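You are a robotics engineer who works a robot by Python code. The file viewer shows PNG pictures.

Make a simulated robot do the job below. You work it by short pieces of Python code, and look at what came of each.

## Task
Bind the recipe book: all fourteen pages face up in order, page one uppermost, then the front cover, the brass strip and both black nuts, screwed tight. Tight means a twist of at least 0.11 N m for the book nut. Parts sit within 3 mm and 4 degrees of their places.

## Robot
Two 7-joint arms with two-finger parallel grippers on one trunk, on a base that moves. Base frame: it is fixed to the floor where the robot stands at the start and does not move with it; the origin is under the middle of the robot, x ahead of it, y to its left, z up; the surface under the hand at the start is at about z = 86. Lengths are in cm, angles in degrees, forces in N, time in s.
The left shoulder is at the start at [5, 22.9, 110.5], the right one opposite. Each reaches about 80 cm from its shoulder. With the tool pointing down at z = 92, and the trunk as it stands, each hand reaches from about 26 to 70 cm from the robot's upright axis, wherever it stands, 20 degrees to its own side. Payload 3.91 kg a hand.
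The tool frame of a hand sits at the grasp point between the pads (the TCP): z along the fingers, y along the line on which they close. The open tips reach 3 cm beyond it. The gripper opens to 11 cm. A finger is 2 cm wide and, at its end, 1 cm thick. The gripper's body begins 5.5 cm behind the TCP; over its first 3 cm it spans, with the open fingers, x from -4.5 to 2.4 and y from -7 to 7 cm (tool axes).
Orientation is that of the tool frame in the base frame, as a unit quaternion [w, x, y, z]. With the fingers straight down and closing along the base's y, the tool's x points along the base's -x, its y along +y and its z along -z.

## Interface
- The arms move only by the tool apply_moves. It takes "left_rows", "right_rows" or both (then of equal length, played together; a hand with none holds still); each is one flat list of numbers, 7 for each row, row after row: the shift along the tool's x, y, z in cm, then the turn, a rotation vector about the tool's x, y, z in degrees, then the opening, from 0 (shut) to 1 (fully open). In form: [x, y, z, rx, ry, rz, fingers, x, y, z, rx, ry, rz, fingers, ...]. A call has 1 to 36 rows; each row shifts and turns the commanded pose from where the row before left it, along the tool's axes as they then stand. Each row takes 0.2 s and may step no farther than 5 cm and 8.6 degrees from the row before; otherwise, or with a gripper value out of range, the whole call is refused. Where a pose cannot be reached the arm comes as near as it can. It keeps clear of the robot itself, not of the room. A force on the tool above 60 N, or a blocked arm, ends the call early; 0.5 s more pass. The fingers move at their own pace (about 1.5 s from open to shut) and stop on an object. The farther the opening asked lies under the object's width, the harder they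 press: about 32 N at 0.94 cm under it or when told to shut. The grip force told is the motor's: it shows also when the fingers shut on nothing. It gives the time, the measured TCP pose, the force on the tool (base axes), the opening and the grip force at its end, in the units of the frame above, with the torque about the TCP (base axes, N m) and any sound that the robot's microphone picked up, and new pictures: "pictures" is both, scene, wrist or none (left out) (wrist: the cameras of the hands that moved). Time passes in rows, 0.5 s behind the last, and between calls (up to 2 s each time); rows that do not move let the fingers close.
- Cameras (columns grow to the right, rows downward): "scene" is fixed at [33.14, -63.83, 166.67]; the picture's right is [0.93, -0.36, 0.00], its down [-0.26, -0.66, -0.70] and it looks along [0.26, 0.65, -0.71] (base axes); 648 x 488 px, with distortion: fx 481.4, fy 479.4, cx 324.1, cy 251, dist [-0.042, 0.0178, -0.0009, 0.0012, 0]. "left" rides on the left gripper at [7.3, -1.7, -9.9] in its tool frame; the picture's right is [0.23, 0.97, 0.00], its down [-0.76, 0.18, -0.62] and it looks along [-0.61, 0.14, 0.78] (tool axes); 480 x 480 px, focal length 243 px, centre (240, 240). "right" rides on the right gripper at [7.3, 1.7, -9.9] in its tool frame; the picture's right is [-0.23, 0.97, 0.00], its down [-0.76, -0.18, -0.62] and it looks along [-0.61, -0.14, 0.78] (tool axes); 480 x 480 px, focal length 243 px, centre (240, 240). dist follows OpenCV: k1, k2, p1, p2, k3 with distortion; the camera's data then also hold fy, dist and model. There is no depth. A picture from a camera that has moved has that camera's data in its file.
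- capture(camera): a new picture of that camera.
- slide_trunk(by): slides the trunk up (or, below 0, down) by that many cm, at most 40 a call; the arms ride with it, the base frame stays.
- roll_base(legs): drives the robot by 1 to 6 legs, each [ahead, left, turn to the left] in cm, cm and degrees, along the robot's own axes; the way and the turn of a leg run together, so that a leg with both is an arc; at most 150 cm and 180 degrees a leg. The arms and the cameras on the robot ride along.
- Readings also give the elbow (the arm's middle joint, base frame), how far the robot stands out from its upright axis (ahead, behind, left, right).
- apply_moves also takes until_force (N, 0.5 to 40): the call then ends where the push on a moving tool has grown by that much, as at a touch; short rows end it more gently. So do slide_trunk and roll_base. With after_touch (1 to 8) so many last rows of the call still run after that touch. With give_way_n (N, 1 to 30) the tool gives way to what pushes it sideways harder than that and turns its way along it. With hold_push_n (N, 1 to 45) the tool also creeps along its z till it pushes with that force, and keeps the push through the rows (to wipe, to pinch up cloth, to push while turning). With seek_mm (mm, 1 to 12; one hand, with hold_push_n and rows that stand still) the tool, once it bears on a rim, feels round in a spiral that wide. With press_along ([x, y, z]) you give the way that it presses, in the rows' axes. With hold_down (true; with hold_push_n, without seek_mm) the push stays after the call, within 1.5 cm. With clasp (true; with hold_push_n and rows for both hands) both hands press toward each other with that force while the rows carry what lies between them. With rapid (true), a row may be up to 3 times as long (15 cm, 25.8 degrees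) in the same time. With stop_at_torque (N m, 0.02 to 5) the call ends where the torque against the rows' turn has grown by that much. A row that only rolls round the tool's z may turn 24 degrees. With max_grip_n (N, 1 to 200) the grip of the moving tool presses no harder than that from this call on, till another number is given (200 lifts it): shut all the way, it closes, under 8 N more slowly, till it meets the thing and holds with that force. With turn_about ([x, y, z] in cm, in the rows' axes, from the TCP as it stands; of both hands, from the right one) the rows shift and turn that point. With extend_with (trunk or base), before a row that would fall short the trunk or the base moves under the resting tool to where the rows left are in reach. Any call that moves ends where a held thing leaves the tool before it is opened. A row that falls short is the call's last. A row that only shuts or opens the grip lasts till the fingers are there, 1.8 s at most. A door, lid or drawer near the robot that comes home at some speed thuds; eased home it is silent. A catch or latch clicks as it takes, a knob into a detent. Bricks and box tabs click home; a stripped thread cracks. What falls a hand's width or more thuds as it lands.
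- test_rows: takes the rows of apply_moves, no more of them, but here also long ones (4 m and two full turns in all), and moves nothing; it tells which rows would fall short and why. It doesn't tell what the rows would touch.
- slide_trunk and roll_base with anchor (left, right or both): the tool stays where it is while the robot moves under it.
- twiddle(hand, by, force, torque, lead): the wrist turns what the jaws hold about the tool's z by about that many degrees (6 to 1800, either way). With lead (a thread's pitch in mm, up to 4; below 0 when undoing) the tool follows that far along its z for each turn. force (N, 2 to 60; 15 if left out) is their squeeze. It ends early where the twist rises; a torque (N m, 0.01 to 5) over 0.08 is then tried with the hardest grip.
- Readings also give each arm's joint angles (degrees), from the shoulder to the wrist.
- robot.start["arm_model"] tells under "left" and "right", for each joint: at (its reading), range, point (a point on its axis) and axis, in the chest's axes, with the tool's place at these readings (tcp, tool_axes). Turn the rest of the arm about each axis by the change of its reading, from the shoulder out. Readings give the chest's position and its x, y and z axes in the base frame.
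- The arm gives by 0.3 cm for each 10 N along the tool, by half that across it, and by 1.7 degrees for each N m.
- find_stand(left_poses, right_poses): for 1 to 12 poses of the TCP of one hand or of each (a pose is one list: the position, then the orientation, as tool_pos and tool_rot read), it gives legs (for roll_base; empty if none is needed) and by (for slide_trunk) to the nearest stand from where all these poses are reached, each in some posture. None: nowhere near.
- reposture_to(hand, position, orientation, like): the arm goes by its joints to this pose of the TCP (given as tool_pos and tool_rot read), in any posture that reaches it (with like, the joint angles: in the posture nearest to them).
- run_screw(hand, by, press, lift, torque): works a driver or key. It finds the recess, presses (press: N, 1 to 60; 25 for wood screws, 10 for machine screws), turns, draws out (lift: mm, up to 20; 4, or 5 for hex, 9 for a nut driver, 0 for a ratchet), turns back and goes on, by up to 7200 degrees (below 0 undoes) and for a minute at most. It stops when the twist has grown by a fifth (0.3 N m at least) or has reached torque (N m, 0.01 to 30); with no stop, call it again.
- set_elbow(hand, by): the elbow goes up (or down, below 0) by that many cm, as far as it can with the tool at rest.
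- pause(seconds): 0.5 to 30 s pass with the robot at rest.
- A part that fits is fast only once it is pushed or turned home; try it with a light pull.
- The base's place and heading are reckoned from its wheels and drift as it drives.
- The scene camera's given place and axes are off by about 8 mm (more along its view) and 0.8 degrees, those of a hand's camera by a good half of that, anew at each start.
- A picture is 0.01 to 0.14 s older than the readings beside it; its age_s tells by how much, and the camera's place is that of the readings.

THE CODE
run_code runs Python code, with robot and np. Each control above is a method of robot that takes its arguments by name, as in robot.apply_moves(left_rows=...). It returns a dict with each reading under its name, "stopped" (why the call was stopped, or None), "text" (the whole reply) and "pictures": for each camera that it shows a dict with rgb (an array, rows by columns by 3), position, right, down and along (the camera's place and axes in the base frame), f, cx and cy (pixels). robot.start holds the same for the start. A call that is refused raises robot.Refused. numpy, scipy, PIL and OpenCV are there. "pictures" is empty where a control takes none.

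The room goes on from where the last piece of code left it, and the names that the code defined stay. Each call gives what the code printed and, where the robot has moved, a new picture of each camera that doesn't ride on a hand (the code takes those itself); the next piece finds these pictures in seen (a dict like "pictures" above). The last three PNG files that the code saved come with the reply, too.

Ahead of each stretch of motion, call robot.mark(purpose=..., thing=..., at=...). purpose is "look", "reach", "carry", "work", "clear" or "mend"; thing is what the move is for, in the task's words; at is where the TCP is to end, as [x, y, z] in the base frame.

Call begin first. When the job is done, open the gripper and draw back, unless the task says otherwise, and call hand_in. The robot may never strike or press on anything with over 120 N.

Request:
begin()

```text
The code runs in /workdir/runs/start0.
clock: 0.0
left_tool_pos: [46.69, 19.02, 115.39]
left_tool_rot: [0.0, -0.001, 1.0, 0.001]
left_wrist_force: [-0.3, -0.2, -0.5]
left_ft_torque: [0.02, -0.02, -0.02]
left_gripper_width: 11.0
left_finger_force: 0.1
left_joint angles: [112.8, 35.9, -79.4, 83.4, -72.8, 115.2, -126.8]
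left_elbow: [29.07, 39.75, 120.75]
right_tool_pos: [31.46, -15.91, 112.67]
right_tool_rot: [0.0, 0.001, 1.0, 0.0]
right_wrist_force: [-0.1, 0.1, 0.3]
right_ft_torque: [-0.02, 0.02, -0.02]
right_gripper_width: 11.0
right_finger_force: 0.0
right_joint angles: [106.5, 42.6, -64.2, 118.5, -59.1, 114.8, -94.1]
right_elbow: [27.75, -42.38, 118.25]
trunk travel left (down, up): [-32.5, 17.8]
robot x, y, heading: [0.03, 0.1, 0.0]
stands out: [51.5, 29.5, 46.3, 49.4]
chest position: [0.04, -0.02, 110.51]
chest axes: [[1.0, 0.0, 0.0], [0.0, 1.0, 0.0], [0.0, 0.0, 1.0]]
at 0 s; pictures: scene
```

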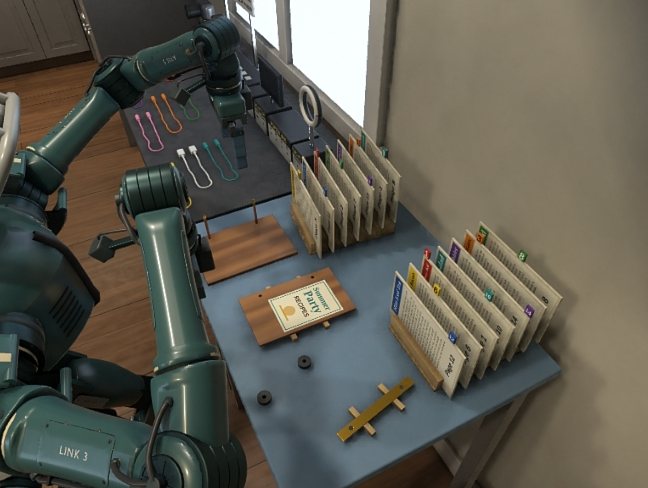

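```python
from PIL import Image
import json
print(robot.start.keys())
print(robot.start["arm_model"])
pics={}
for c in ["scene","left","right"]:
    r=robot.capture(camera=c)
    p=r["pictures"][c]
    pics[c]=p
    print(c,{k:v for k,v in p.items() if k!="rgb"})
    im=Image.fromarray(p["rgb"])
    im.resize((im.width*2,im.height*2),Image.LANCZOS).save(f"{c}0.png")
```

```text
dict_keys(['stopped', 'text', 'clock', 'left_tool_pos', 'left_tool_rot', 'left_wrist_force', 'left_ft_torque', 'left_gripper_width', 'left_finger_force', 'left_joint angles', 'left_elbow', 'right_tool_pos', 'right_tool_rot', 'right_wrist_force', 'right_ft_torque', 'right_gripper_width', 'right_finger_force', 'right_joint angles', 'right_elbow', 'trunk travel left (down, up)', 'robot x, y, heading', 'stands out', 'chest position', 'chest axes', 'pictures', 'arm_model'])
{'left': {'at': [112.81, 35.9, -79.44, 83.42, -72.84, 115.16, -126.77], 'range': [[-66.0, 170.0], [-23.0, 147.0], [-147.0, 147.0], [2.0, 144.0], [-164.0, 164.0], [-115.0, 115.0], [-172.0, 172.0]], 'point': [[5.0, 16.46, 0.0], [5.0, 22.9, 0.0], [11.94, 28.35, 2.92], [29.07, 39.48, 10.52], [35.66, 33.88, 15.14], [46.73, 19.11, 23.83], [46.74, 19.11, 18.33]], 'axis': [[0.0, -1.0, 0.0], [-0.3877, 0.0, 0.9218], [-0.7467, -0.5863, -0.314], [0.4801, -0.1484, -0.8646], [-0.5429, 0.7239, -0.4258], [0.8, 0.6, 0.0], [-0.0004, 0.0005, 1.0]], 'slides': [False, False, False, False, False, False, False], 'tcp': [46.74, 19.11, 4.83], 'tool_axes': [[-1.0, -0.0018, -0.0004], [-0.0018, 1.0, -0.0005], [0.0004, -0.0005, -1.0]]}, 'right': {'at': [106.54, 42.56, -64.15, 118.54, -59.07, 114.75, -94.11], 'range': [[-66.0, 170.0], [-23.0, 147.0], [-147.0, 147.0], [2.0, 144.0], [-164.0, 164.0], [-115.0, 115.0], [-172.0, 172.0]], 'point': [[5.0, -16.46, 0.0],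 [5.0, -22.9, 0.0], [11.57, -29.19, 1.95], [27.81, -42.54, 7.68], [30.12, -34.4, 12.64], [31.47, -15.93, 21.19], [31.47, -15.93, 15.69]], 'axis': [[0.0, -1.0, 0.0], [0.2848, 0.0, -0.9586], [0.7061, -0.6763, 0.2098], [-0.5389, -0.3211, 0.7788], [0.0661, 0.9055, 0.4191], [-0.9973, 0.0729, -0.0001], [0.0002, 0.0005, -1.0]], 'slides': [False, False, False, False, False, False, False], 'tcp': [31.47, -15.92, 2.19], 'tool_axes': [[-1.0, 0.0013, -0.0002], [0.0013, 1.0, 0.0005], [0.0002, 0.0005, -1.0]]}}
scene {'position': array([ 33.14, -63.83, 166.67]), 'right': array([ 0.9317, -0.3634,  0.    ]), 'down': array([-0.2587, -0.6632, -0.7023]), 'along': array([ 0.2552,  0.6543, -0.7119]), 'f': 481.4, 'cx': 324.1, 'cy': 251.0, 'fy': 479.4, 'dist': array([-0.042 ,  0.0178, -0.0009,  0.0012,  0.    ]), 'model': 'radial', 'age_s': 0.12}
left {'position': array([ 39.63,  17.38, 125.15]), 'right': array([-2.295e-01,  9.733e-01, -6.000e-04]), 'down': array([0.7603, 0.1797, 0.6242]), 'along': array([ 0.6077,  0.1428, -0.7812]), 'f': 242.8, 'cx': 240.0, 'cy': 240.0, 'age_s': 0.096}
right {'position': array([ 24.24, -14.27, 122.51]), 'right': array([2.283e-01, 9.737e-01, 2.000e-04]), 'down': array([ 0.7622, -0.1788,  0.6222]), 'along': array([ 0.6058, -0.1418, -0.7829]), 'f': 242.8, 'cx': 240.0, 'cy': 240.0, 'age_s': 0.108}
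at 0 s; pictures: scene0.png, left0.png, right0.png
```

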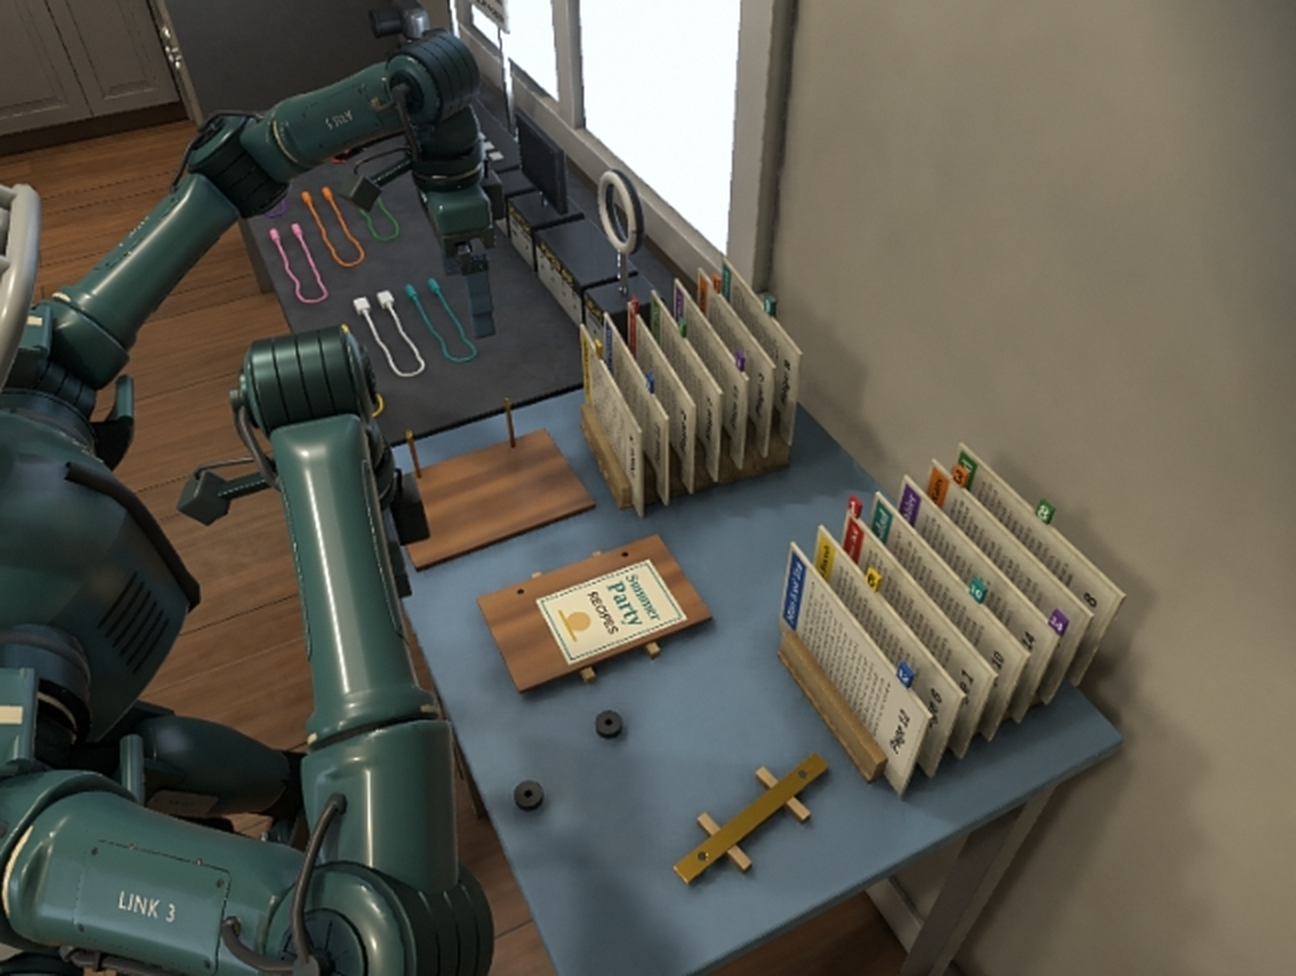

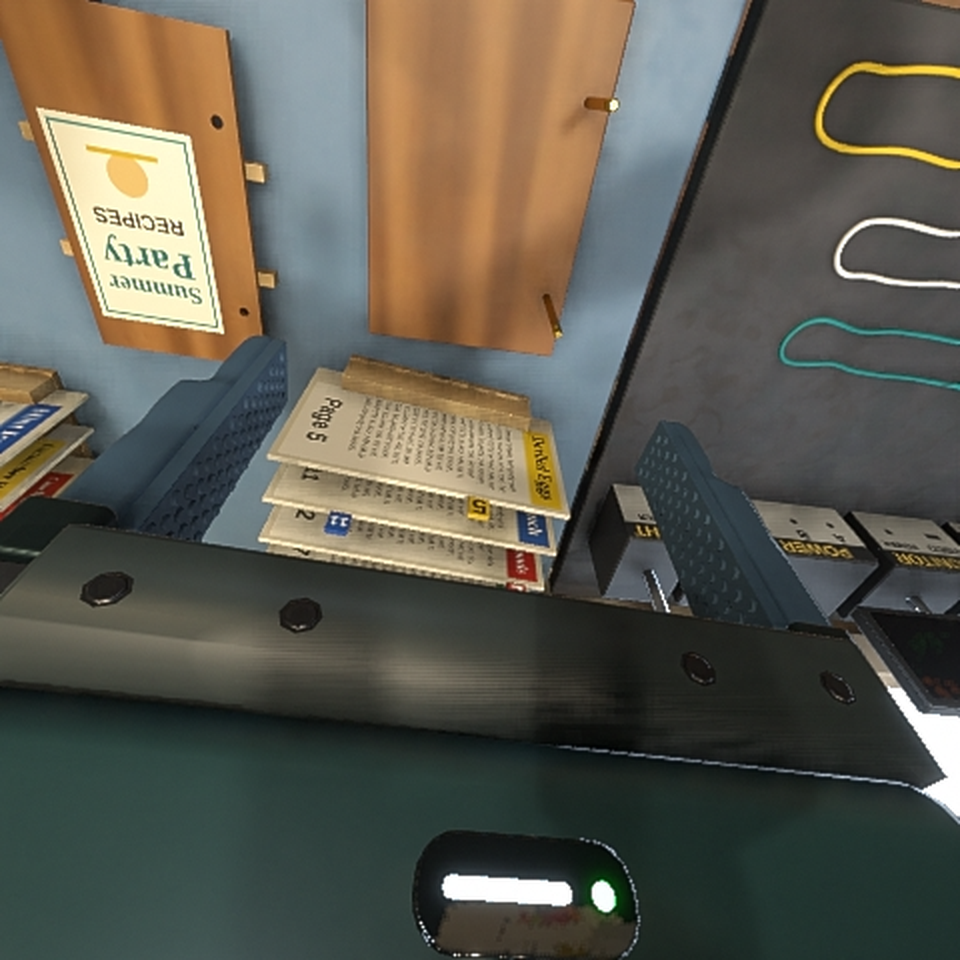

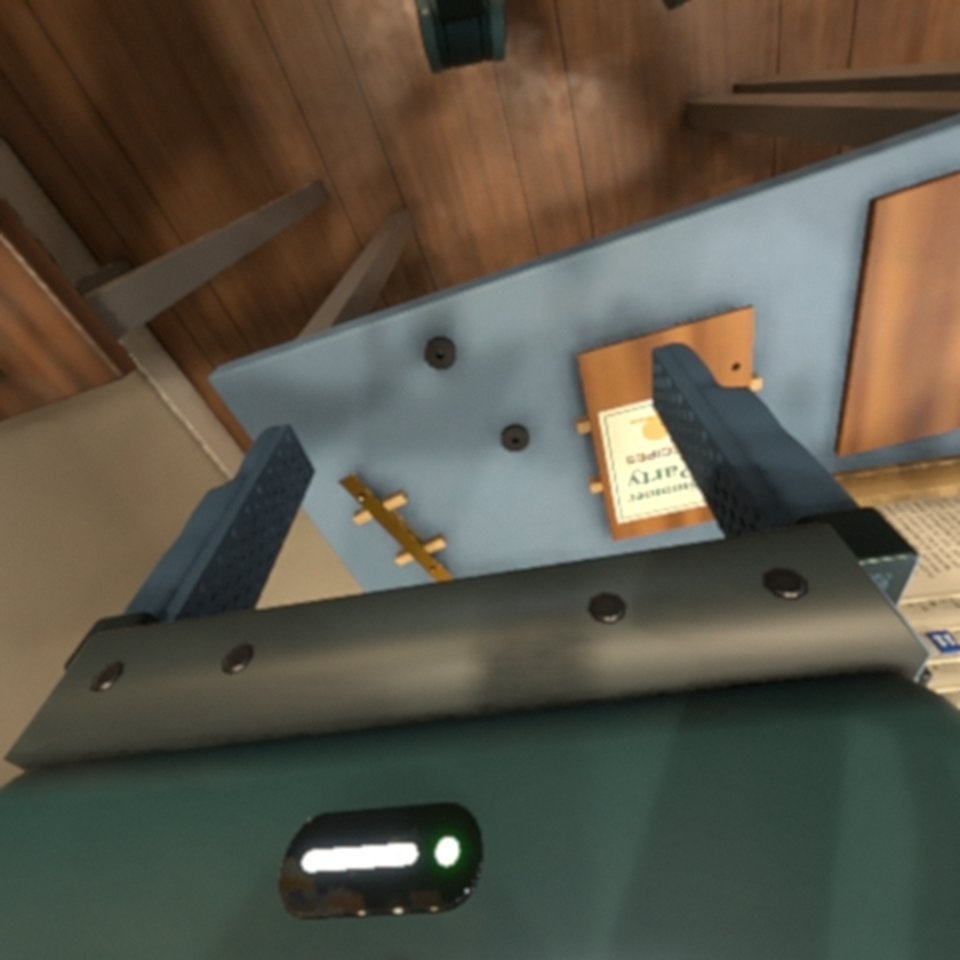

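```python
import cv2
from scipy.spatial.transform import Rotation as Rot
def cap(c,n=1):
    acc=None
    for i in range(n):
        p=robot.capture(camera=c)["pictures"][c]
        acc=p["rgb"].astype(float) if acc is None else acc+p["rgb"]
    p=dict(p); p["rgb"]=(acc/n).round().astype(np.uint8); p["name"]=c
    return p
def crop(p,x0,y0,x1,y1,s,name,grid=0):
    im=p["rgb"] if isinstance(p,dict) else p
    # pixel (x,y) center -> ((x-x0+.5)*s)
    M=np.array([[s,0,(-x0+0.5)*s-0.5],[0,s,(-y0+0.5)*s-0.5]],float)
    out=cv2.warpAffine(im,M,(int((x1-x0)*s),int((y1-y0)*s)),flags=cv2.INTER_CUBIC)
    if grid:
        for x in range(int(np.ceil(x0/grid))*grid,int(x1),grid):
            X=int(round((x-x0+.5)*s-.5)); cv2.line(out,(X,0),(X,8),(255,255,0),1); cv2.putText(out,str(x),(X+2,20),0,0.4,(255,255,0),1)
        for y in range(int(np.ceil(y0/grid))*grid,int(y1),grid):
            Y=int(round((y-y0+.5)*s-.5)); cv2.line(out,(0,Y),(8,Y),(255,255,0),1); cv2.putText(out,str(y),(10,Y+4),0,0.4,(255,255,0),1)
    if name: Image.fromarray(out).save(name)
    return out
S0=cap("scene",8); L0=cap("left",6); R0=cap("right",6)
crop(S0,280,120,420,270,7,"a.png",10)
crop(S0,380,210,575,410,5,"b.png",10)
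crop(S0,180,180,380,360,5,"c.png",10)
```

```text
at 0 s; pictures: a.png, b.png, c.png
```

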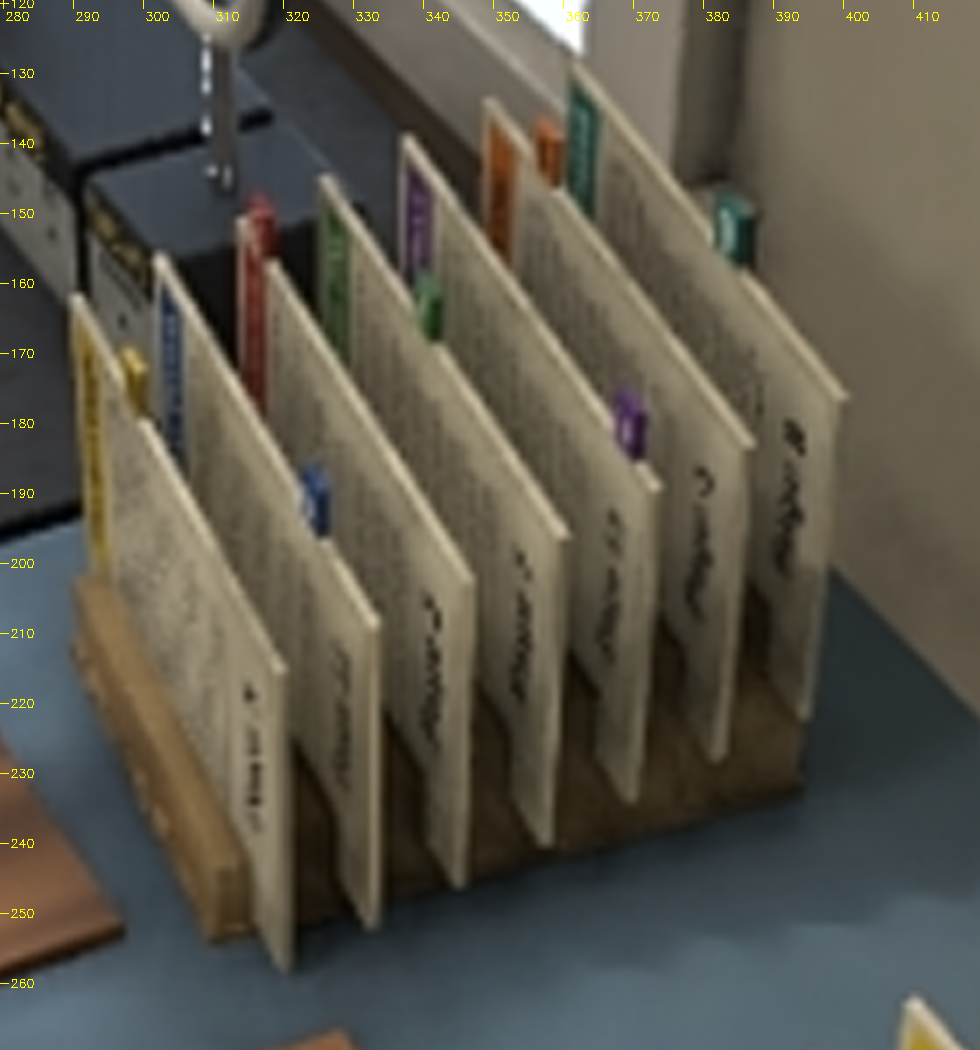

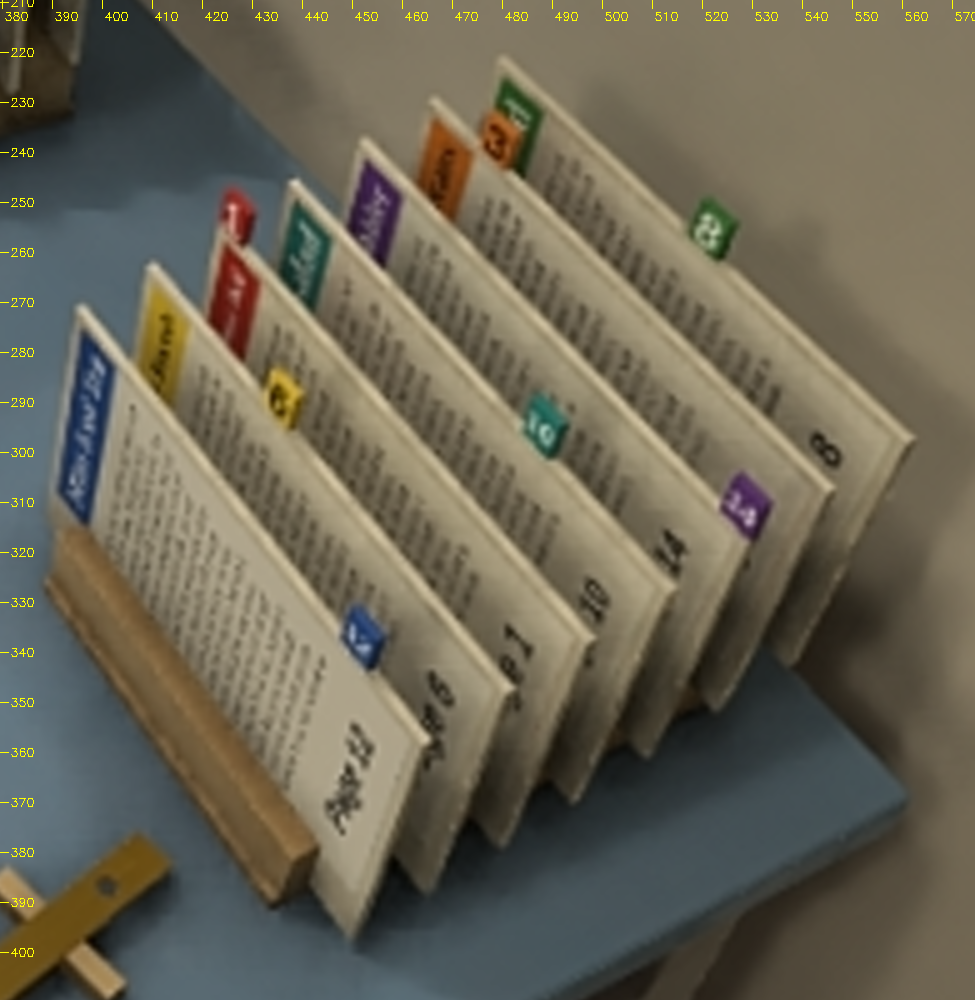

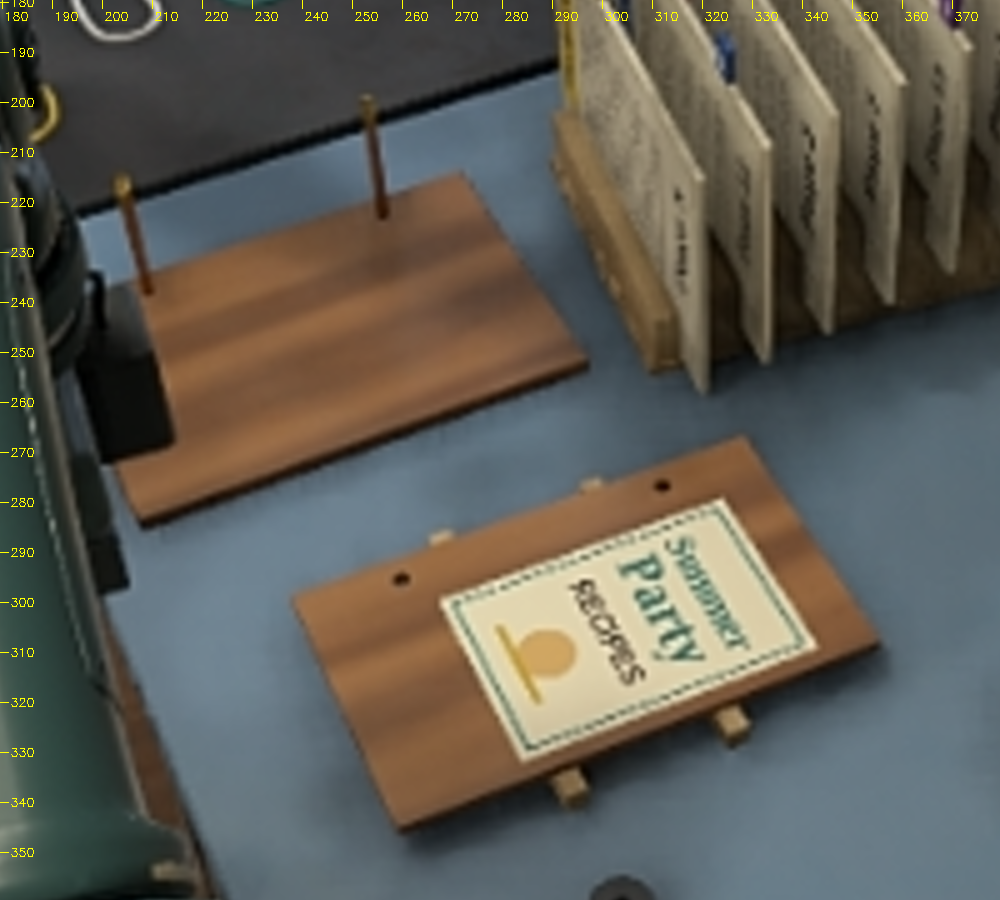

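```python
crop(L0,170,0,330,190,6,"a.png",10)
crop(L0,120,165,300,305,6,"b.png",10)
crop(L0,0,0,160,190,6,"c.png",10)
```

```text
at 0 s; pictures: a.png, b.png, c.png
```

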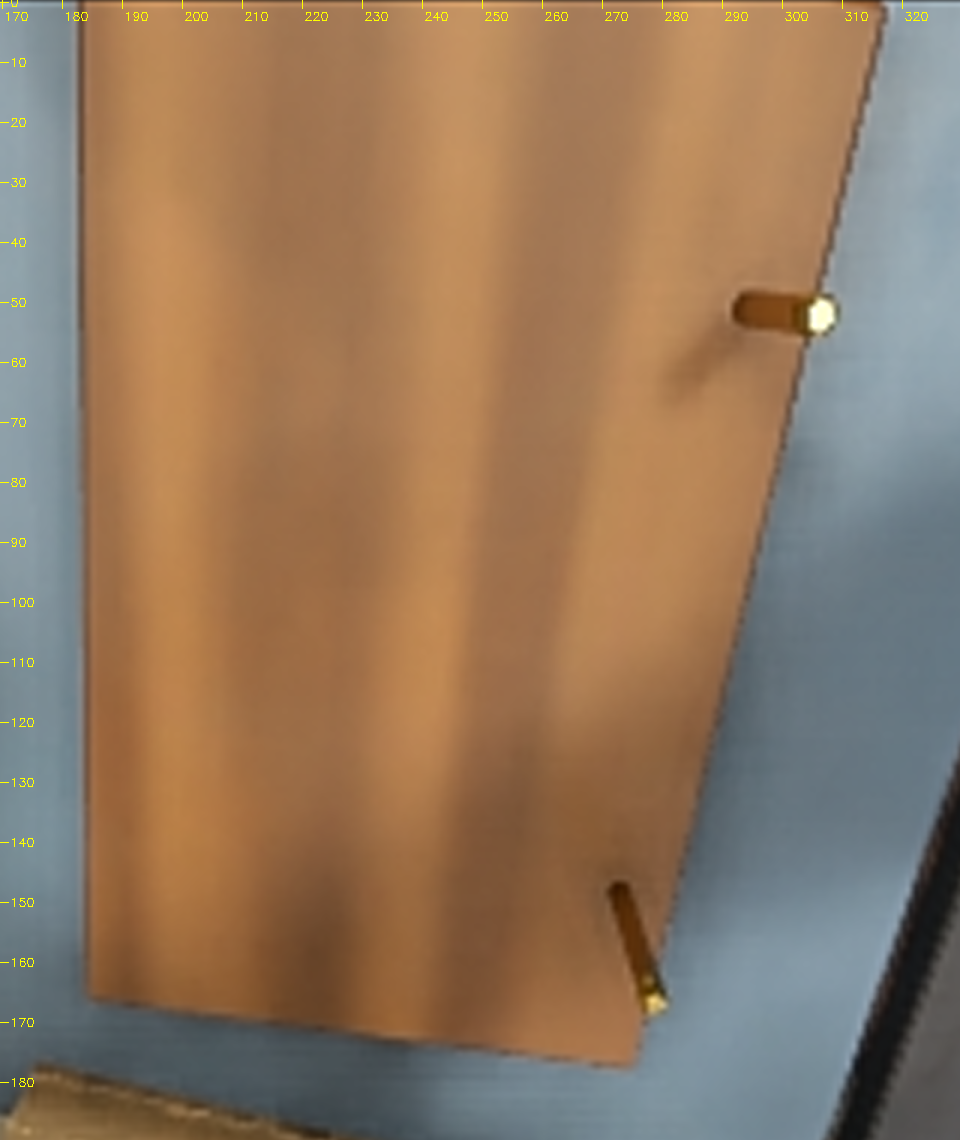

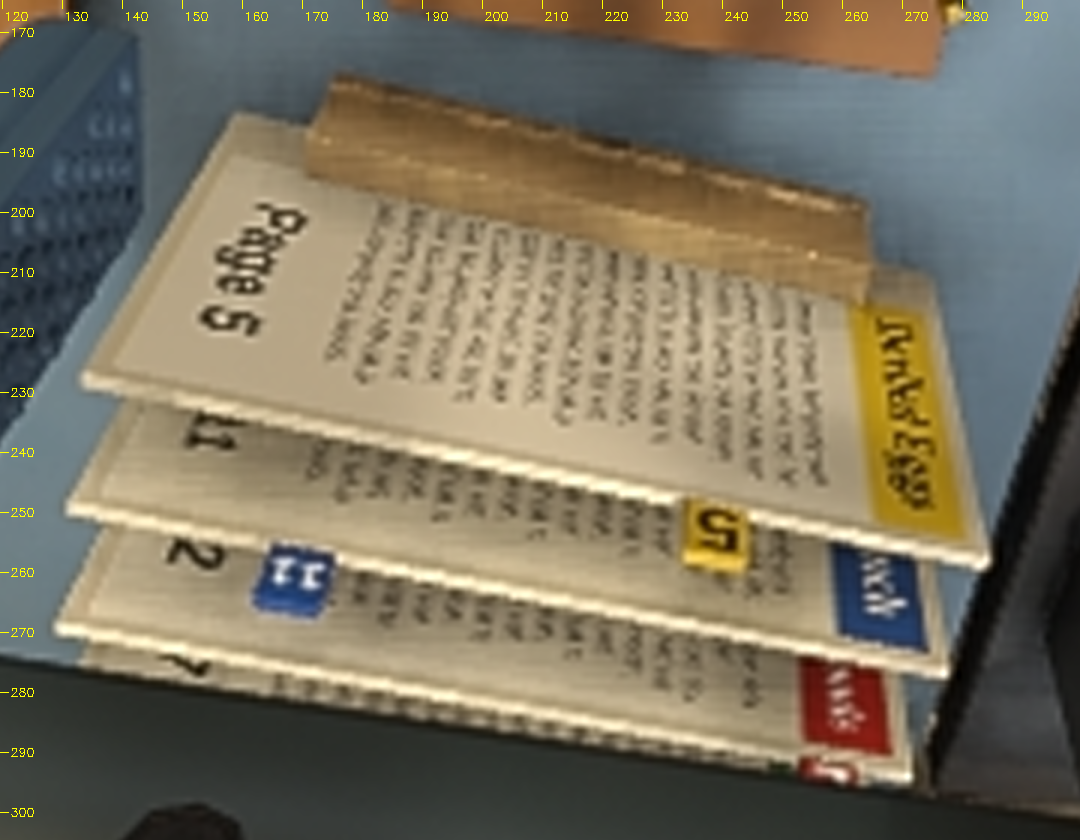

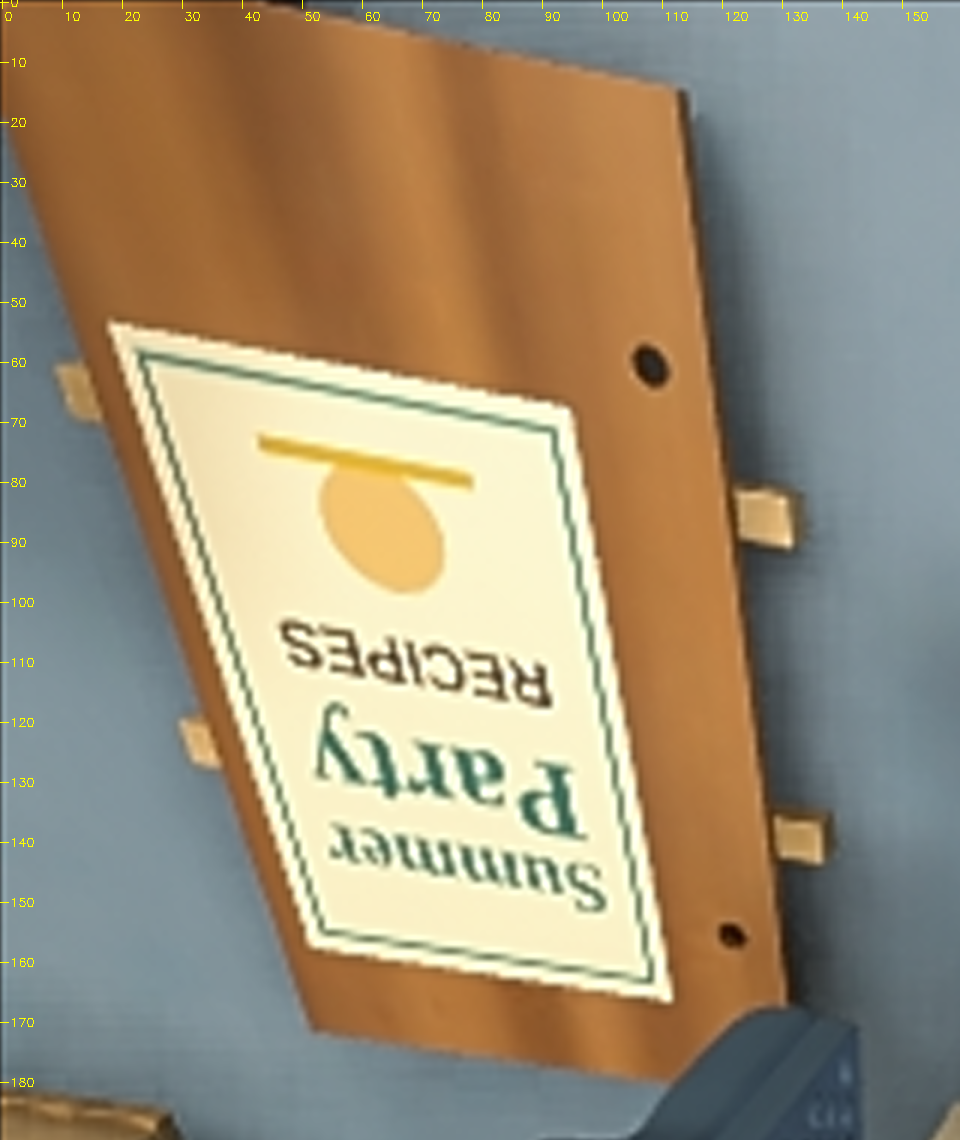

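```python
crop(R0,270,70,480,290,5,"a.png",10)
crop(R0,150,150,290,300,7,"b.png",10)
crop(S0,245,340,425,450,6,"c.png",10)
```

```text
at 0 s; pictures: a.png, b.png, c.png
```

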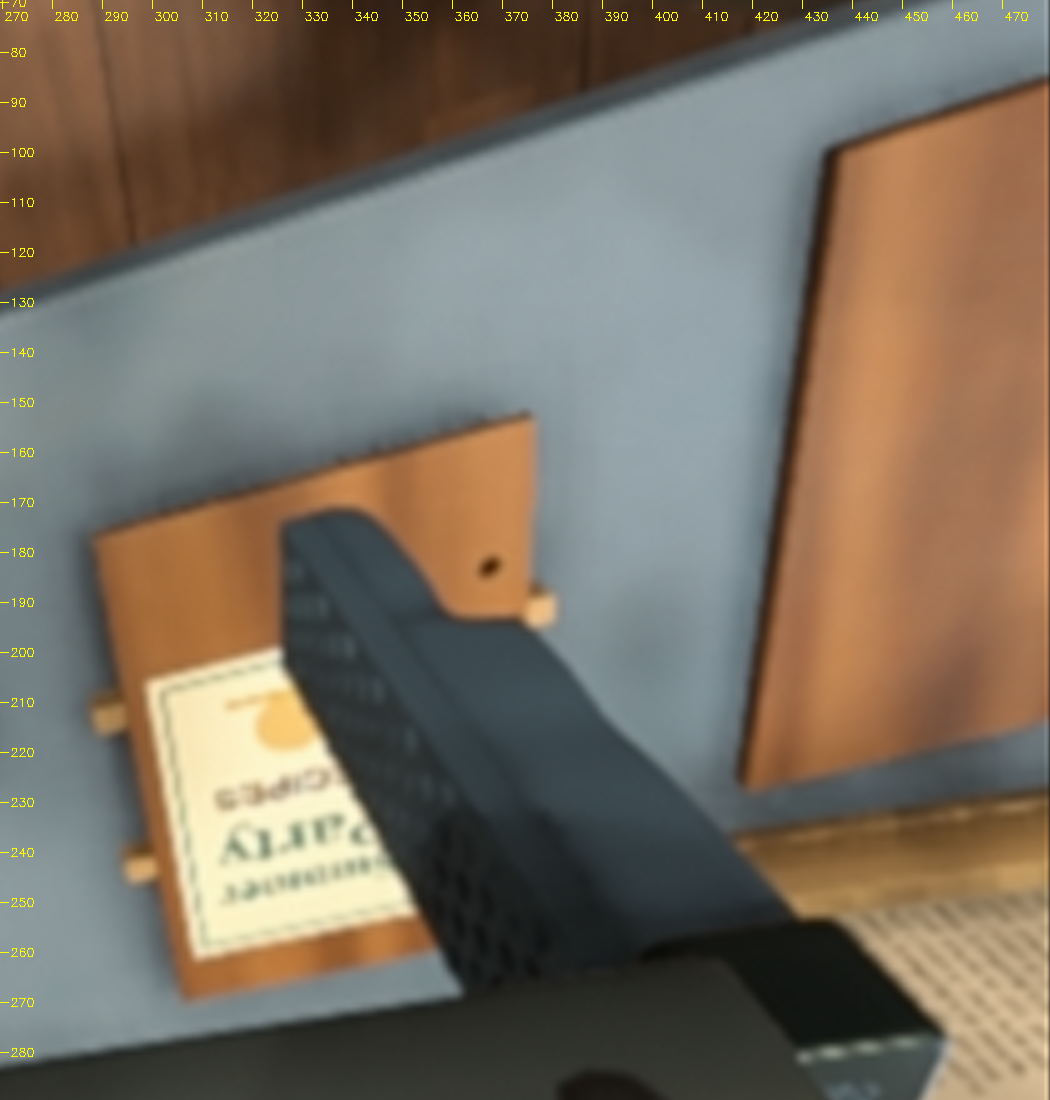

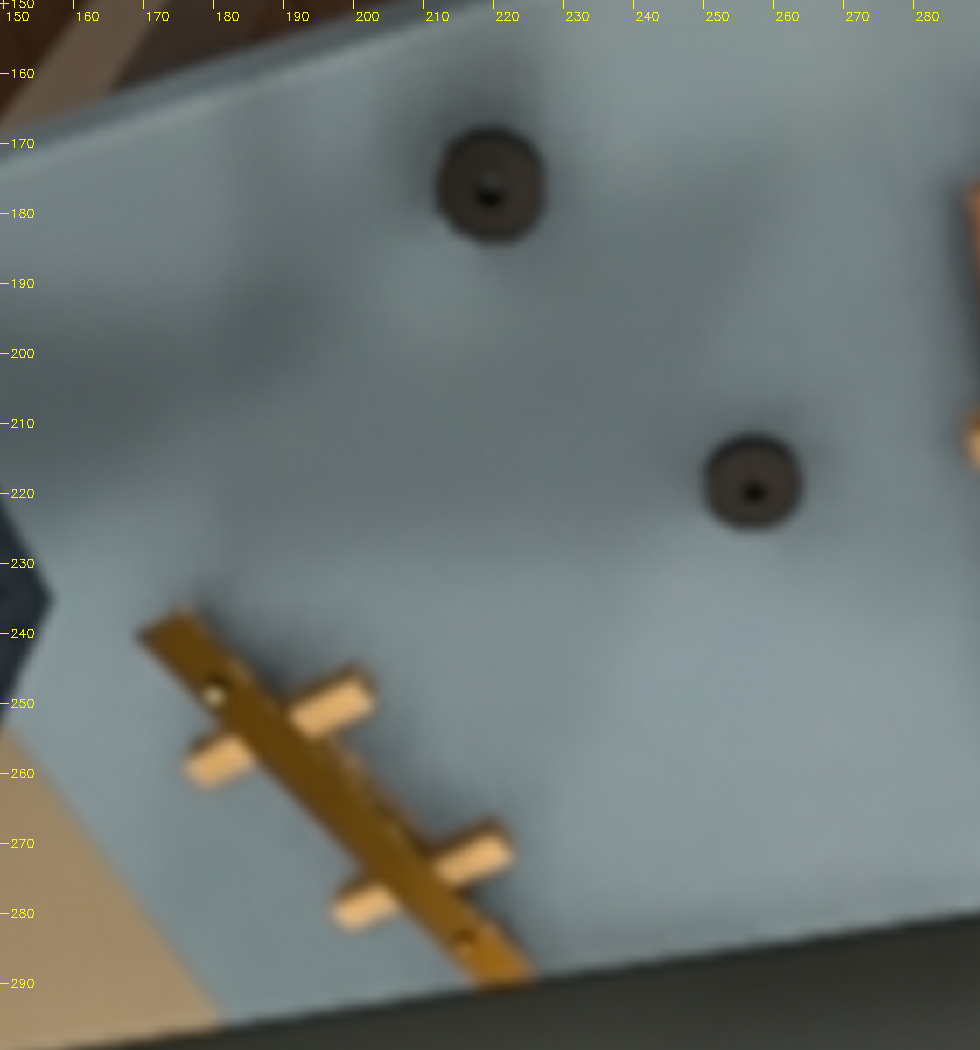

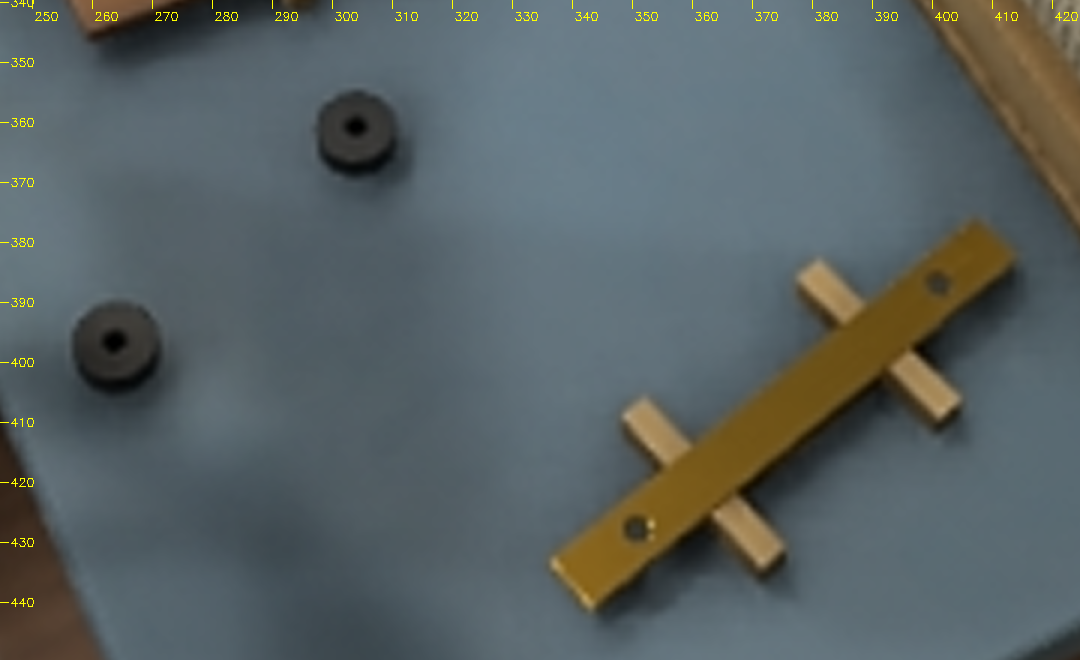

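```python
from scipy.optimize import least_squares
np.set_printoptions(precision=2,suppress=True,linewidth=160)
def camR(p):
    M=np.array([p["right"],p["down"],p["along"]],float)
    U,_,Vt=np.linalg.svd(M); return U@Vt
def proj(p,X):
    X=np.atleast_2d(np.array(X,float)); c=(X-p["position"])@camR(p).T
    x=c[:,0]/c[:,2]; y=c[:,1]/c[:,2]
    if "dist" in p:
        k1,k2,p1,p2,k3=p["dist"]; r2=x*x+y*y; d=1+k1*r2+k2*r2*r2+k3*r2**3
        x,y=x*d+2*p1*x*y+p2*(r2+2*x*x), y*d+p1*(r2+2*y*y)+2*p2*x*y
    return np.stack([p["f"]*x+p["cx"],p.get("fy",p["f"])*y+p["cy"]],1)
def ray(p,uv):
    K=np.array([[p["f"],0,p["cx"]],[0,p.get("fy",p["f"]),p["cy"]],[0,0,1]])
    n=cv2.undistortPoints(np.array([[uv]],float),K,np.array(p.get("dist",np.zeros(5)),float))[0,0]
    d=camR(p).T@np.array([n[0],n[1],1]); return d/np.linalg.norm(d)
def onz(p,uv,z):
    d=ray(p,uv); return p["position"]+d*(z-p["position"][2])/d[2]
def tri(obs):
    A=np.zeros((3,3));b=np.zeros(3)
    for p,uv in obs:
        d=ray(p,uv); P=np.eye(3)-np.outer(d,d); A+=P;b+=P@p["position"]
    X=np.linalg.solve(A,b)
    return X,[ (proj(p,X)[0]-uv).round(1).tolist() for p,uv in obs]
def cp(x0,y0,s,X,Y): return ((X+.5)/s-.5+x0,(Y+.5)/s-.5+y0)
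Sc=lambda X,Y:cp(180,180,5,X,Y); Sa=lambda X,Y:cp(280,120,7,X,Y); Sb=lambda X,Y:cp(380,210,5,X,Y); Sd=lambda X,Y:cp(245,340,6,X,Y)
La=lambda X,Y:cp(170,0,6,X,Y); Lb=lambda X,Y:cp(120,165,6,X,Y); Lc=lambda X,Y:cp(0,0,6,X,Y)
Ra=lambda X,Y:cp(270,70,5,X,Y); Rb=lambda X,Y:cp(150,150,7,X,Y)
OB={
"postA_top":{"S":Sc(123,178),"L":La(821,315)},
"postA_base":{"S":Sc(148,290),"L":La(750,310)},
"postB_top":{"S":Sc(367,99),"L":La(656,1003)},
"postB_base":{"S":Sc(382,215),"L":La(619,890)},
"board_farL":{"S":Sc(461,172),"L":La(636,1068)},
"board_farR":{"S":Sc(588,361),"L":La(90,997),"R":Ra(750,791)},
"board_nearR":{"S":Sc(141,521),"R":Ra(838,153)},
"cov_holeA":{"S":Sc(401,579),"L":Lc(650,366),"R":Ra(490,567)},
"cov_holeB":{"S":Sc(662,485),"L":Lc(732,935)},
"cov_nearL":{"S":Sc(292,599),"L":Lc(677,89),"R":Ra(533,415)},
"cov_nearR":{"S":Sc(399,827),"R":Ra(94,541)},
"cov_farR":{"S":Sc(881,641),"L":Lc(312,1031),"R":Ra(187,1000)},
"lab_nearL":{"S":Sc(440,598),"L":Lc(571,408)},
"lab_nearR":{"S":Sc(522,761),"L":Lc(108,321),"R":Ra(145,682)},
"lab_farR":{"S":Sc(817,647),"L":Lc(310,946),"R":Ra(195,960)},
"lab_farL":{"S":Sc(723,498),"L":Lc(673,1002)},
"p5_topR":{"S":Sa(281,668),"L":Lb(83,380)},
"p5_topL":{"S":Sa(77,296),"L":Lb(989,561)},
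"p5_botR":{"S":Sa(286,970),"L":Lb(236,114)},
"p11_topR":{"S":Sa(376,625),"L":Lb(67,508)},
"p11_topL":{"S":Sa(160,255),"L":Lb(948,671)},
"p2_topR":{"S":Sa(470,578),"L":Lb(56,628)},
"nut1":{"S":Sd(114,341),"R":Rb(490,189)},
"nut2":{"S":Sd(356,126),"R":Rb(754,490)},
"strip_hA":{"S":Sd(636,528),"R":Rb(215,690)},
"strip_hB":{"S":Sd(937,283),"R":Rb(465,944)},
}
C={"S":S0,"L":L0,"R":R0}
for k,o in OB.items():
    X,e=tri([(C[c],uv) for c,uv in o.items()]); print(k,X,e)
```

```text
postA_top [38.15 24.15 93.63] [[1.7, -0.2], [1.9, -4.6]]
postA_base [38.13 24.21 86.41] [[1.8, -0.3], [1.6, -4.1]]
postB_top [50.07 25.08 94.29] [[1.4, -1.0], [0.5, -3.2]]
postB_base [50.06 25.07 86.85] [[1.4, -0.8], [0.5, -2.8]]
board_farL [54.69 27.07 86.64] [[1.2, -0.9], [0.3, -2.4]]
board_farR [56.37 11.83 86.64] [[1.8, -0.7], [-1.3, -1.5], [1.7, -1.6]]
board_nearR [34.43  7.6  89.02] [[0.3, -0.9], [-1.5, -0.9]]
cov_holeA [44.54  1.46 87.52] [[2.5, -0.6], [-1.8, -3.0], [1.6, -2.1]]
cov_holeB [56.43  2.55 87.6 ] [[1.0, -0.7], [-0.1, -1.9]]
cov_nearL [39.99  2.3  87.25] [[2.7, -0.6], [-1.7, -3.3], [1.4, -2.6]]
cov_nearR [ 40.57 -10.84  88.31] [[0.6, -1.0], [-1.0, -1.2]]
cov_farR [61.91 -8.87 87.45] [[1.3, -0.4], [-1.2, -1.4], [0.9, -0.5]]
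lab_nearL [45.59 -0.03 87.51] [[1.5, -0.6], [-0.2, -3.3]]
lab_nearR [46.32 -9.3  87.49] [[2.2, -0.4], [-2.4, -3.0], [1.2, -1.4]]
lab_farR [59.35 -8.36 87.65] [[1.8, -0.4], [-2.1, -1.5], [1.4, -1.2]]
lab_farL [58.65  0.9  87.58] [[1.0, -0.8], [-0.1, -1.9]]
p5_topR [60.37  8.19 99.72] [[0.6, -0.7], [-0.1, -1.6]]
p5_topL [60.73 28.72 99.91] [[0.5, -0.8], [-0.3, -1.6]]
p5_botR [60.47  8.04 86.61] [[0.8, -0.7], [-0.0, -1.5]]
p11_topR [ 63.37   8.03 100.61] [[0.5, -0.7], [-0.1, -1.3]]
p11_topL [ 63.68  28.6  100.85] [[0.3, -0.6], [-0.2, -1.0]]
p2_topR [ 66.35   7.98 101.54] [[0.3, -0.5], [-0.1, -0.9]]
nut1 [ 38.4  -20.97  87.27] [[1.1, -1.2], [-1.2, -1.5]]
nut2 [ 47.48 -16.76  87.49] [[0.4, -0.7], [-0.6, -0.7]]
strip_hA [ 50.45 -32.1   87.52] [[0.6, -0.9], [-0.7, -0.7]]
strip_hB [ 61.86 -28.43  87.6 ] [[0.2, -0.4], [-0.2, -0.2]]
at 0 s; pictures: none, as the robot has not moved
```

```python
def corr(p,d):
    # d: 3 translation (camera axes, cm), 3 rotation (camera axes, deg)
    q=dict(p); R=camR(p); q["position"]=np.array(p["position"])+R.T@d[:3]
    R2=Rot.from_rotvec(np.radians(d[3:6])).as_matrix().T@R
    q["right"],q["down"],q["along"]=R2; return q
names=list(OB)
X0=np.array([tri([(C[c],uv) for c,uv in OB[k].items()])[0] for k in names])
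def res(v):
    D={"S":v[:6],"L":v[6:12],"R":v[12:18]}; X=v[18:].reshape(-1,3); P=dict(zip(names,X))
    cc={c:corr(C[c],D[c]) for c in C}; r=[]
    for k in names:
        for c,uv in OB[k].items(): r+=list((proj(cc[c],P[k])[0]-uv)/0.4)
    r+=list(D["S"][:3]/np.array([.6,.6,1.0]))+list(D["S"][3:]/.6)
    for c in "LR": r+=list(D[c][:3]/.3)+list(D[c][3:]/.35)
    def same(ks,s=0.03):
        z=np.array([P[k][2] for k in ks]); return list((z-z.mean())/s)
    r+=same([k for k in names if k.startswith(("cov","lab"))])
    r+=same(["board_farL","board_farR","board_nearR","postA_base","postB_base"],.05)+same(["postA_top","postB_top"])+same(["nut1","nut2"])+same(["strip_hA","strip_hB"])+same(["p5_topR","p5_topL"])+same(["p11_topR","p11_topL"])
    r+=list((P["postA_top"]-P["postA_base"])[:2]/.03)+list((P["postB_top"]-P["postB_base"])[:2]/.03)
    return np.array(r)
sol=least_squares(res,np.r_[np.zeros(18),X0.ravel()],loss="soft_l1")
v=sol.x; print(v[:6],v[6:12],v[12:18],sol.cost)
CAL={"scene":v[:6].copy(),"left":v[6:12].copy(),"right":v[12:18].copy()}
P=dict(zip(names,v[18:].reshape(-1,3)))
cc={"S":corr(S0,CAL["scene"]),"L":corr(L0,CAL["left"]),"R":corr(R0,CAL["right"])}
for k in names: print(k,P[k],[(proj(cc[c],P[k])[0]-uv).round(1).tolist() for c,uv in OB[k].items()])
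d=lambda a,b:np.linalg.norm(P[a]-P[b])
print(d("postA_top","postB_top"),d("cov_holeA","cov_holeB"),d("strip_hA","strip_hB"),d("p5_topR","p5_topL"),d("p5_topR","p5_botR"),d("board_farL","board_farR"),d("board_farR","board_nearR"),d("cov_nearL","cov_nearR"),d("cov_nearR","cov_farR"))
```

```text
[0.59 0.78 0.47 0.37 0.07 0.29] [-0.03  0.03 -0.02  0.09 -0.    0.05] [ 0.11 -0.04 -0.15  0.15 -0.04 -0.14] 13.912345760838473
postA_top [38.52 24.11 93.64] [[-0.4, -0.3], [0.2, 0.1]]
postA_base [38.52 24.13 86.29] [[0.0, 0.3], [-0.3, -0.0]]
postB_top [50.63 25.27 93.65] [[0.2, 0.1], [-0.0, -0.5]]
postB_base [50.62 25.26 86.27] [[0.3, 0.1], [0.3, 0.2]]
board_farL [55.22 27.2  86.26] [[-0.1, -0.4], [-0.1, -0.0]]
board_farR [56.7  11.95 86.26] [[-0.1, -0.4], [-0.1, 0.1], [-0.1, -0.1]]
board_nearR [35.18  9.71 86.27] [[0.2, -0.2], [-0.1, -0.1]]
cov_holeA [44.78  1.48 87.21] [[0.3, -0.0], [0.1, -0.1], [-0.1, -0.1]]
cov_holeB [56.85  2.36 87.21] [[0.0, 0.3], [0.1, 0.0]]
cov_nearL [40.19  2.35 87.18] [[-0.0, -0.7], [-0.5, -0.1], [0.4, 0.2]]
cov_nearR [ 41.13 -10.5   87.2 ] [[-0.0, -0.1], [-0.1, 0.0]]
cov_farR [62.19 -8.95 87.2 ] [[-0.3, -0.2], [0.0, -0.0], [-0.2, 0.6]]
lab_nearL [45.93 -0.22 87.21] [[0.0, 0.4], [0.1, 0.0]]
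lab_nearR [46.55 -9.35 87.21] [[0.1, 0.1], [0.0, -0.1], [0.1, 0.1]]
lab_farR [59.68 -8.43 87.22] [[0.3, 0.2], [0.1, 0.0], [0.1, -0.5]]
lab_farL [59.08  0.7  87.21] [[0.1, 0.1], [0.1, -0.0]]
p5_topR [60.97  7.99 99.25] [[0.1, 0.2], [0.1, -0.0]]
p5_topL [61.56 29.1  99.24] [[-0.2, -0.3], [-0.1, 0.0]]
p5_botR [60.95  7.92 86.2 ] [[-0.1, 0.1], [-0.0, 0.1]]
p11_topR [ 64.     7.83 100.16] [[0.1, 0.1], [0.1, -0.0]]
p11_topL [ 64.58  28.98 100.15] [[-0.2, 0.0], [-0.1, 0.1]]
p2_topR [ 67.     7.77 101.11] [[-0.1, 0.1], [0.0, 0.1]]
nut1 [ 38.8  -20.93  86.55] [[-0.0, -0.1], [-0.1, 0.0]]
nut2 [ 48.08 -16.61  86.55] [[0.0, 0.2], [0.1, 0.0]]
strip_hA [ 50.86 -32.21  87.02] [[0.0, -0.0], [-0.0, -0.1]]
strip_hB [ 62.39 -28.5   87.02] [[-0.0, 0.0], [0.0, 0.0]]
12.170239444693054 12.106597357325281 12.11221732417926 21.122720481732696 13.044157884947088 15.318237241057277 21.643885641151133 12.8808984361776 21.114055276215066
at 0 s; pictures: none, as the robot has not moved
```

```python
Sx=corr(S0,CAL["scene"]); Lx=corr(L0,CAL["left"]); Rx=corr(R0,CAL["right"])
# right rack corners (top -y end, top +y end)
rr={12:((428,739),(80,306)),6:((512,688),(151,263)),1:((594,637),(223,222)),10:((673,587),(293,180)),14:((752,538),(362,139)),3:((833,488),(432,98)),8:((913,439),(501,57))}
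for i,(k,(a,b)) in enumerate(rr.items()):
    z=99.25+0.93*i; A=onz(Sx,Sb(*a),z);B=onz(Sx,Sb(*b),z); print(k,A,B,np.linalg.norm(A-B))
lr={5:((281,668),(77,296)),11:((376,625),(160,255)),2:((470,578),(243,216)),7:((564,533),(325,177)),13:((657,488),(407,137)),4:((750,442),(489,99)),9:((843,396),(574,60))}
for i,(k,(a,b)) in enumerate(lr.items()):
    z=99.25+0.93*i; A=onz(Sx,Sa(*a),z);B=onz(Sx,Sa(*b),z); print(k,A,B,np.linalg.norm(A-B))
print("table edge",[onz(Rx,uv,85.65) for uv in [(105,188),(270,133),(460,68)]])
print("table edge S",[onz(Sx,uv,85.65) for uv in [(262,450),(224,359),(561,371),(400,206),(195,223),(290,194),(380,470)]])
def depth(p,X): return (np.array(X)-p["position"])@camR(p)[2]
print("post dia",7*depth(Lx,P["postA_top"])/242.8,5.8*depth(Lx,P["postA_base"])/242.8,"hole",6.3*depth(Lx,P["cov_holeA"])/242.8)
print("nut dia",14.5*depth(Sx,P["nut1"])/481, "strip w",np.linalg.norm(onz(Sx,Sd(549,563),87.02)-onz(Sx,Sd(592,609),87.02)),"len",np.linalg.norm(onz(Sx,Sd(549,563),87.02)-onz(Sx,Sd(977,218),87.02)))
im=S0["rgb"].astype(float); g=(255*(im/255)**0.55).astype(np.uint8)
crop(g,0,200,300,488,4,"a.png",20)
im=R0["rgb"].astype(float); g=(255*(im/255)**0.7).astype(np.uint8)
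crop(g,0,0,480,240,2.5,"b.png",20)
```

```text
12 [ 69.99 -33.26  99.25] [ 68.4  -12.21  99.25] 21.109700608963106
6 [ 73.06 -33.07 100.18] [ 71.43 -11.96 100.18] 21.175873489489497
1 [ 76.1  -32.86 101.11] [ 74.46 -11.81 101.11] 21.111968103378242
10 [ 79.06 -32.64 102.04] [ 77.47 -11.59 102.04] 21.116244959227938
14 [ 82.02 -32.45 102.97] [ 80.45 -11.39 102.97] 21.126795092824718
3 [ 85.1  -32.25 103.9 ] [ 83.48 -11.19 103.9 ] 21.12169423454747
8 [ 88.16 -32.07 104.83] [ 86.51 -10.98 104.83] 21.153586413907227
5 [60.98  8.05 99.25] [61.56 28.95 99.25] 20.910168073316495
11 [ 63.98   7.83 100.18] [ 64.61  28.92 100.18] 21.09653384559095
2 [ 67.03   7.8  101.11] [ 67.63  28.78 101.11] 20.982556404239244
7 [ 70.05   7.69 102.04] [ 70.61  28.65 102.04] 20.969587269103314
13 [ 73.04   7.59 102.97] [ 73.63  28.59 102.97] 21.006993286480146
4 [ 76.06   7.54 103.9 ] [ 76.6   28.41 103.9 ] 20.880539601856267
9 [ 79.09   7.49 104.83] [ 79.69  28.26 104.83] 20.77827749580453
table edge [array([ 36.8 , -40.18,  85.65]), array([ 34.44, -12.18,  85.65]), array([32.21, 11.96, 85.65])]
table edge S [array([ 35.78, -29.83,  85.65]), array([ 34.01, -10.06,  85.65]), array([ 92.64, -36.35,  85.65]), array([87.25, 18.45, 85.65]), array([36.37, 31.59, 85.65]), array([62.31, 33.81, 85.65]), array([ 52.68, -40.06,  85.65])]
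post dia 0.7194682764515482 0.733504760653618 hole 0.7928437519500762
nut dia 2.589548226427356 strip w 1.7695431834147914 len 17.231307382484882
at 0 s; pictures: a.png, b.png
```

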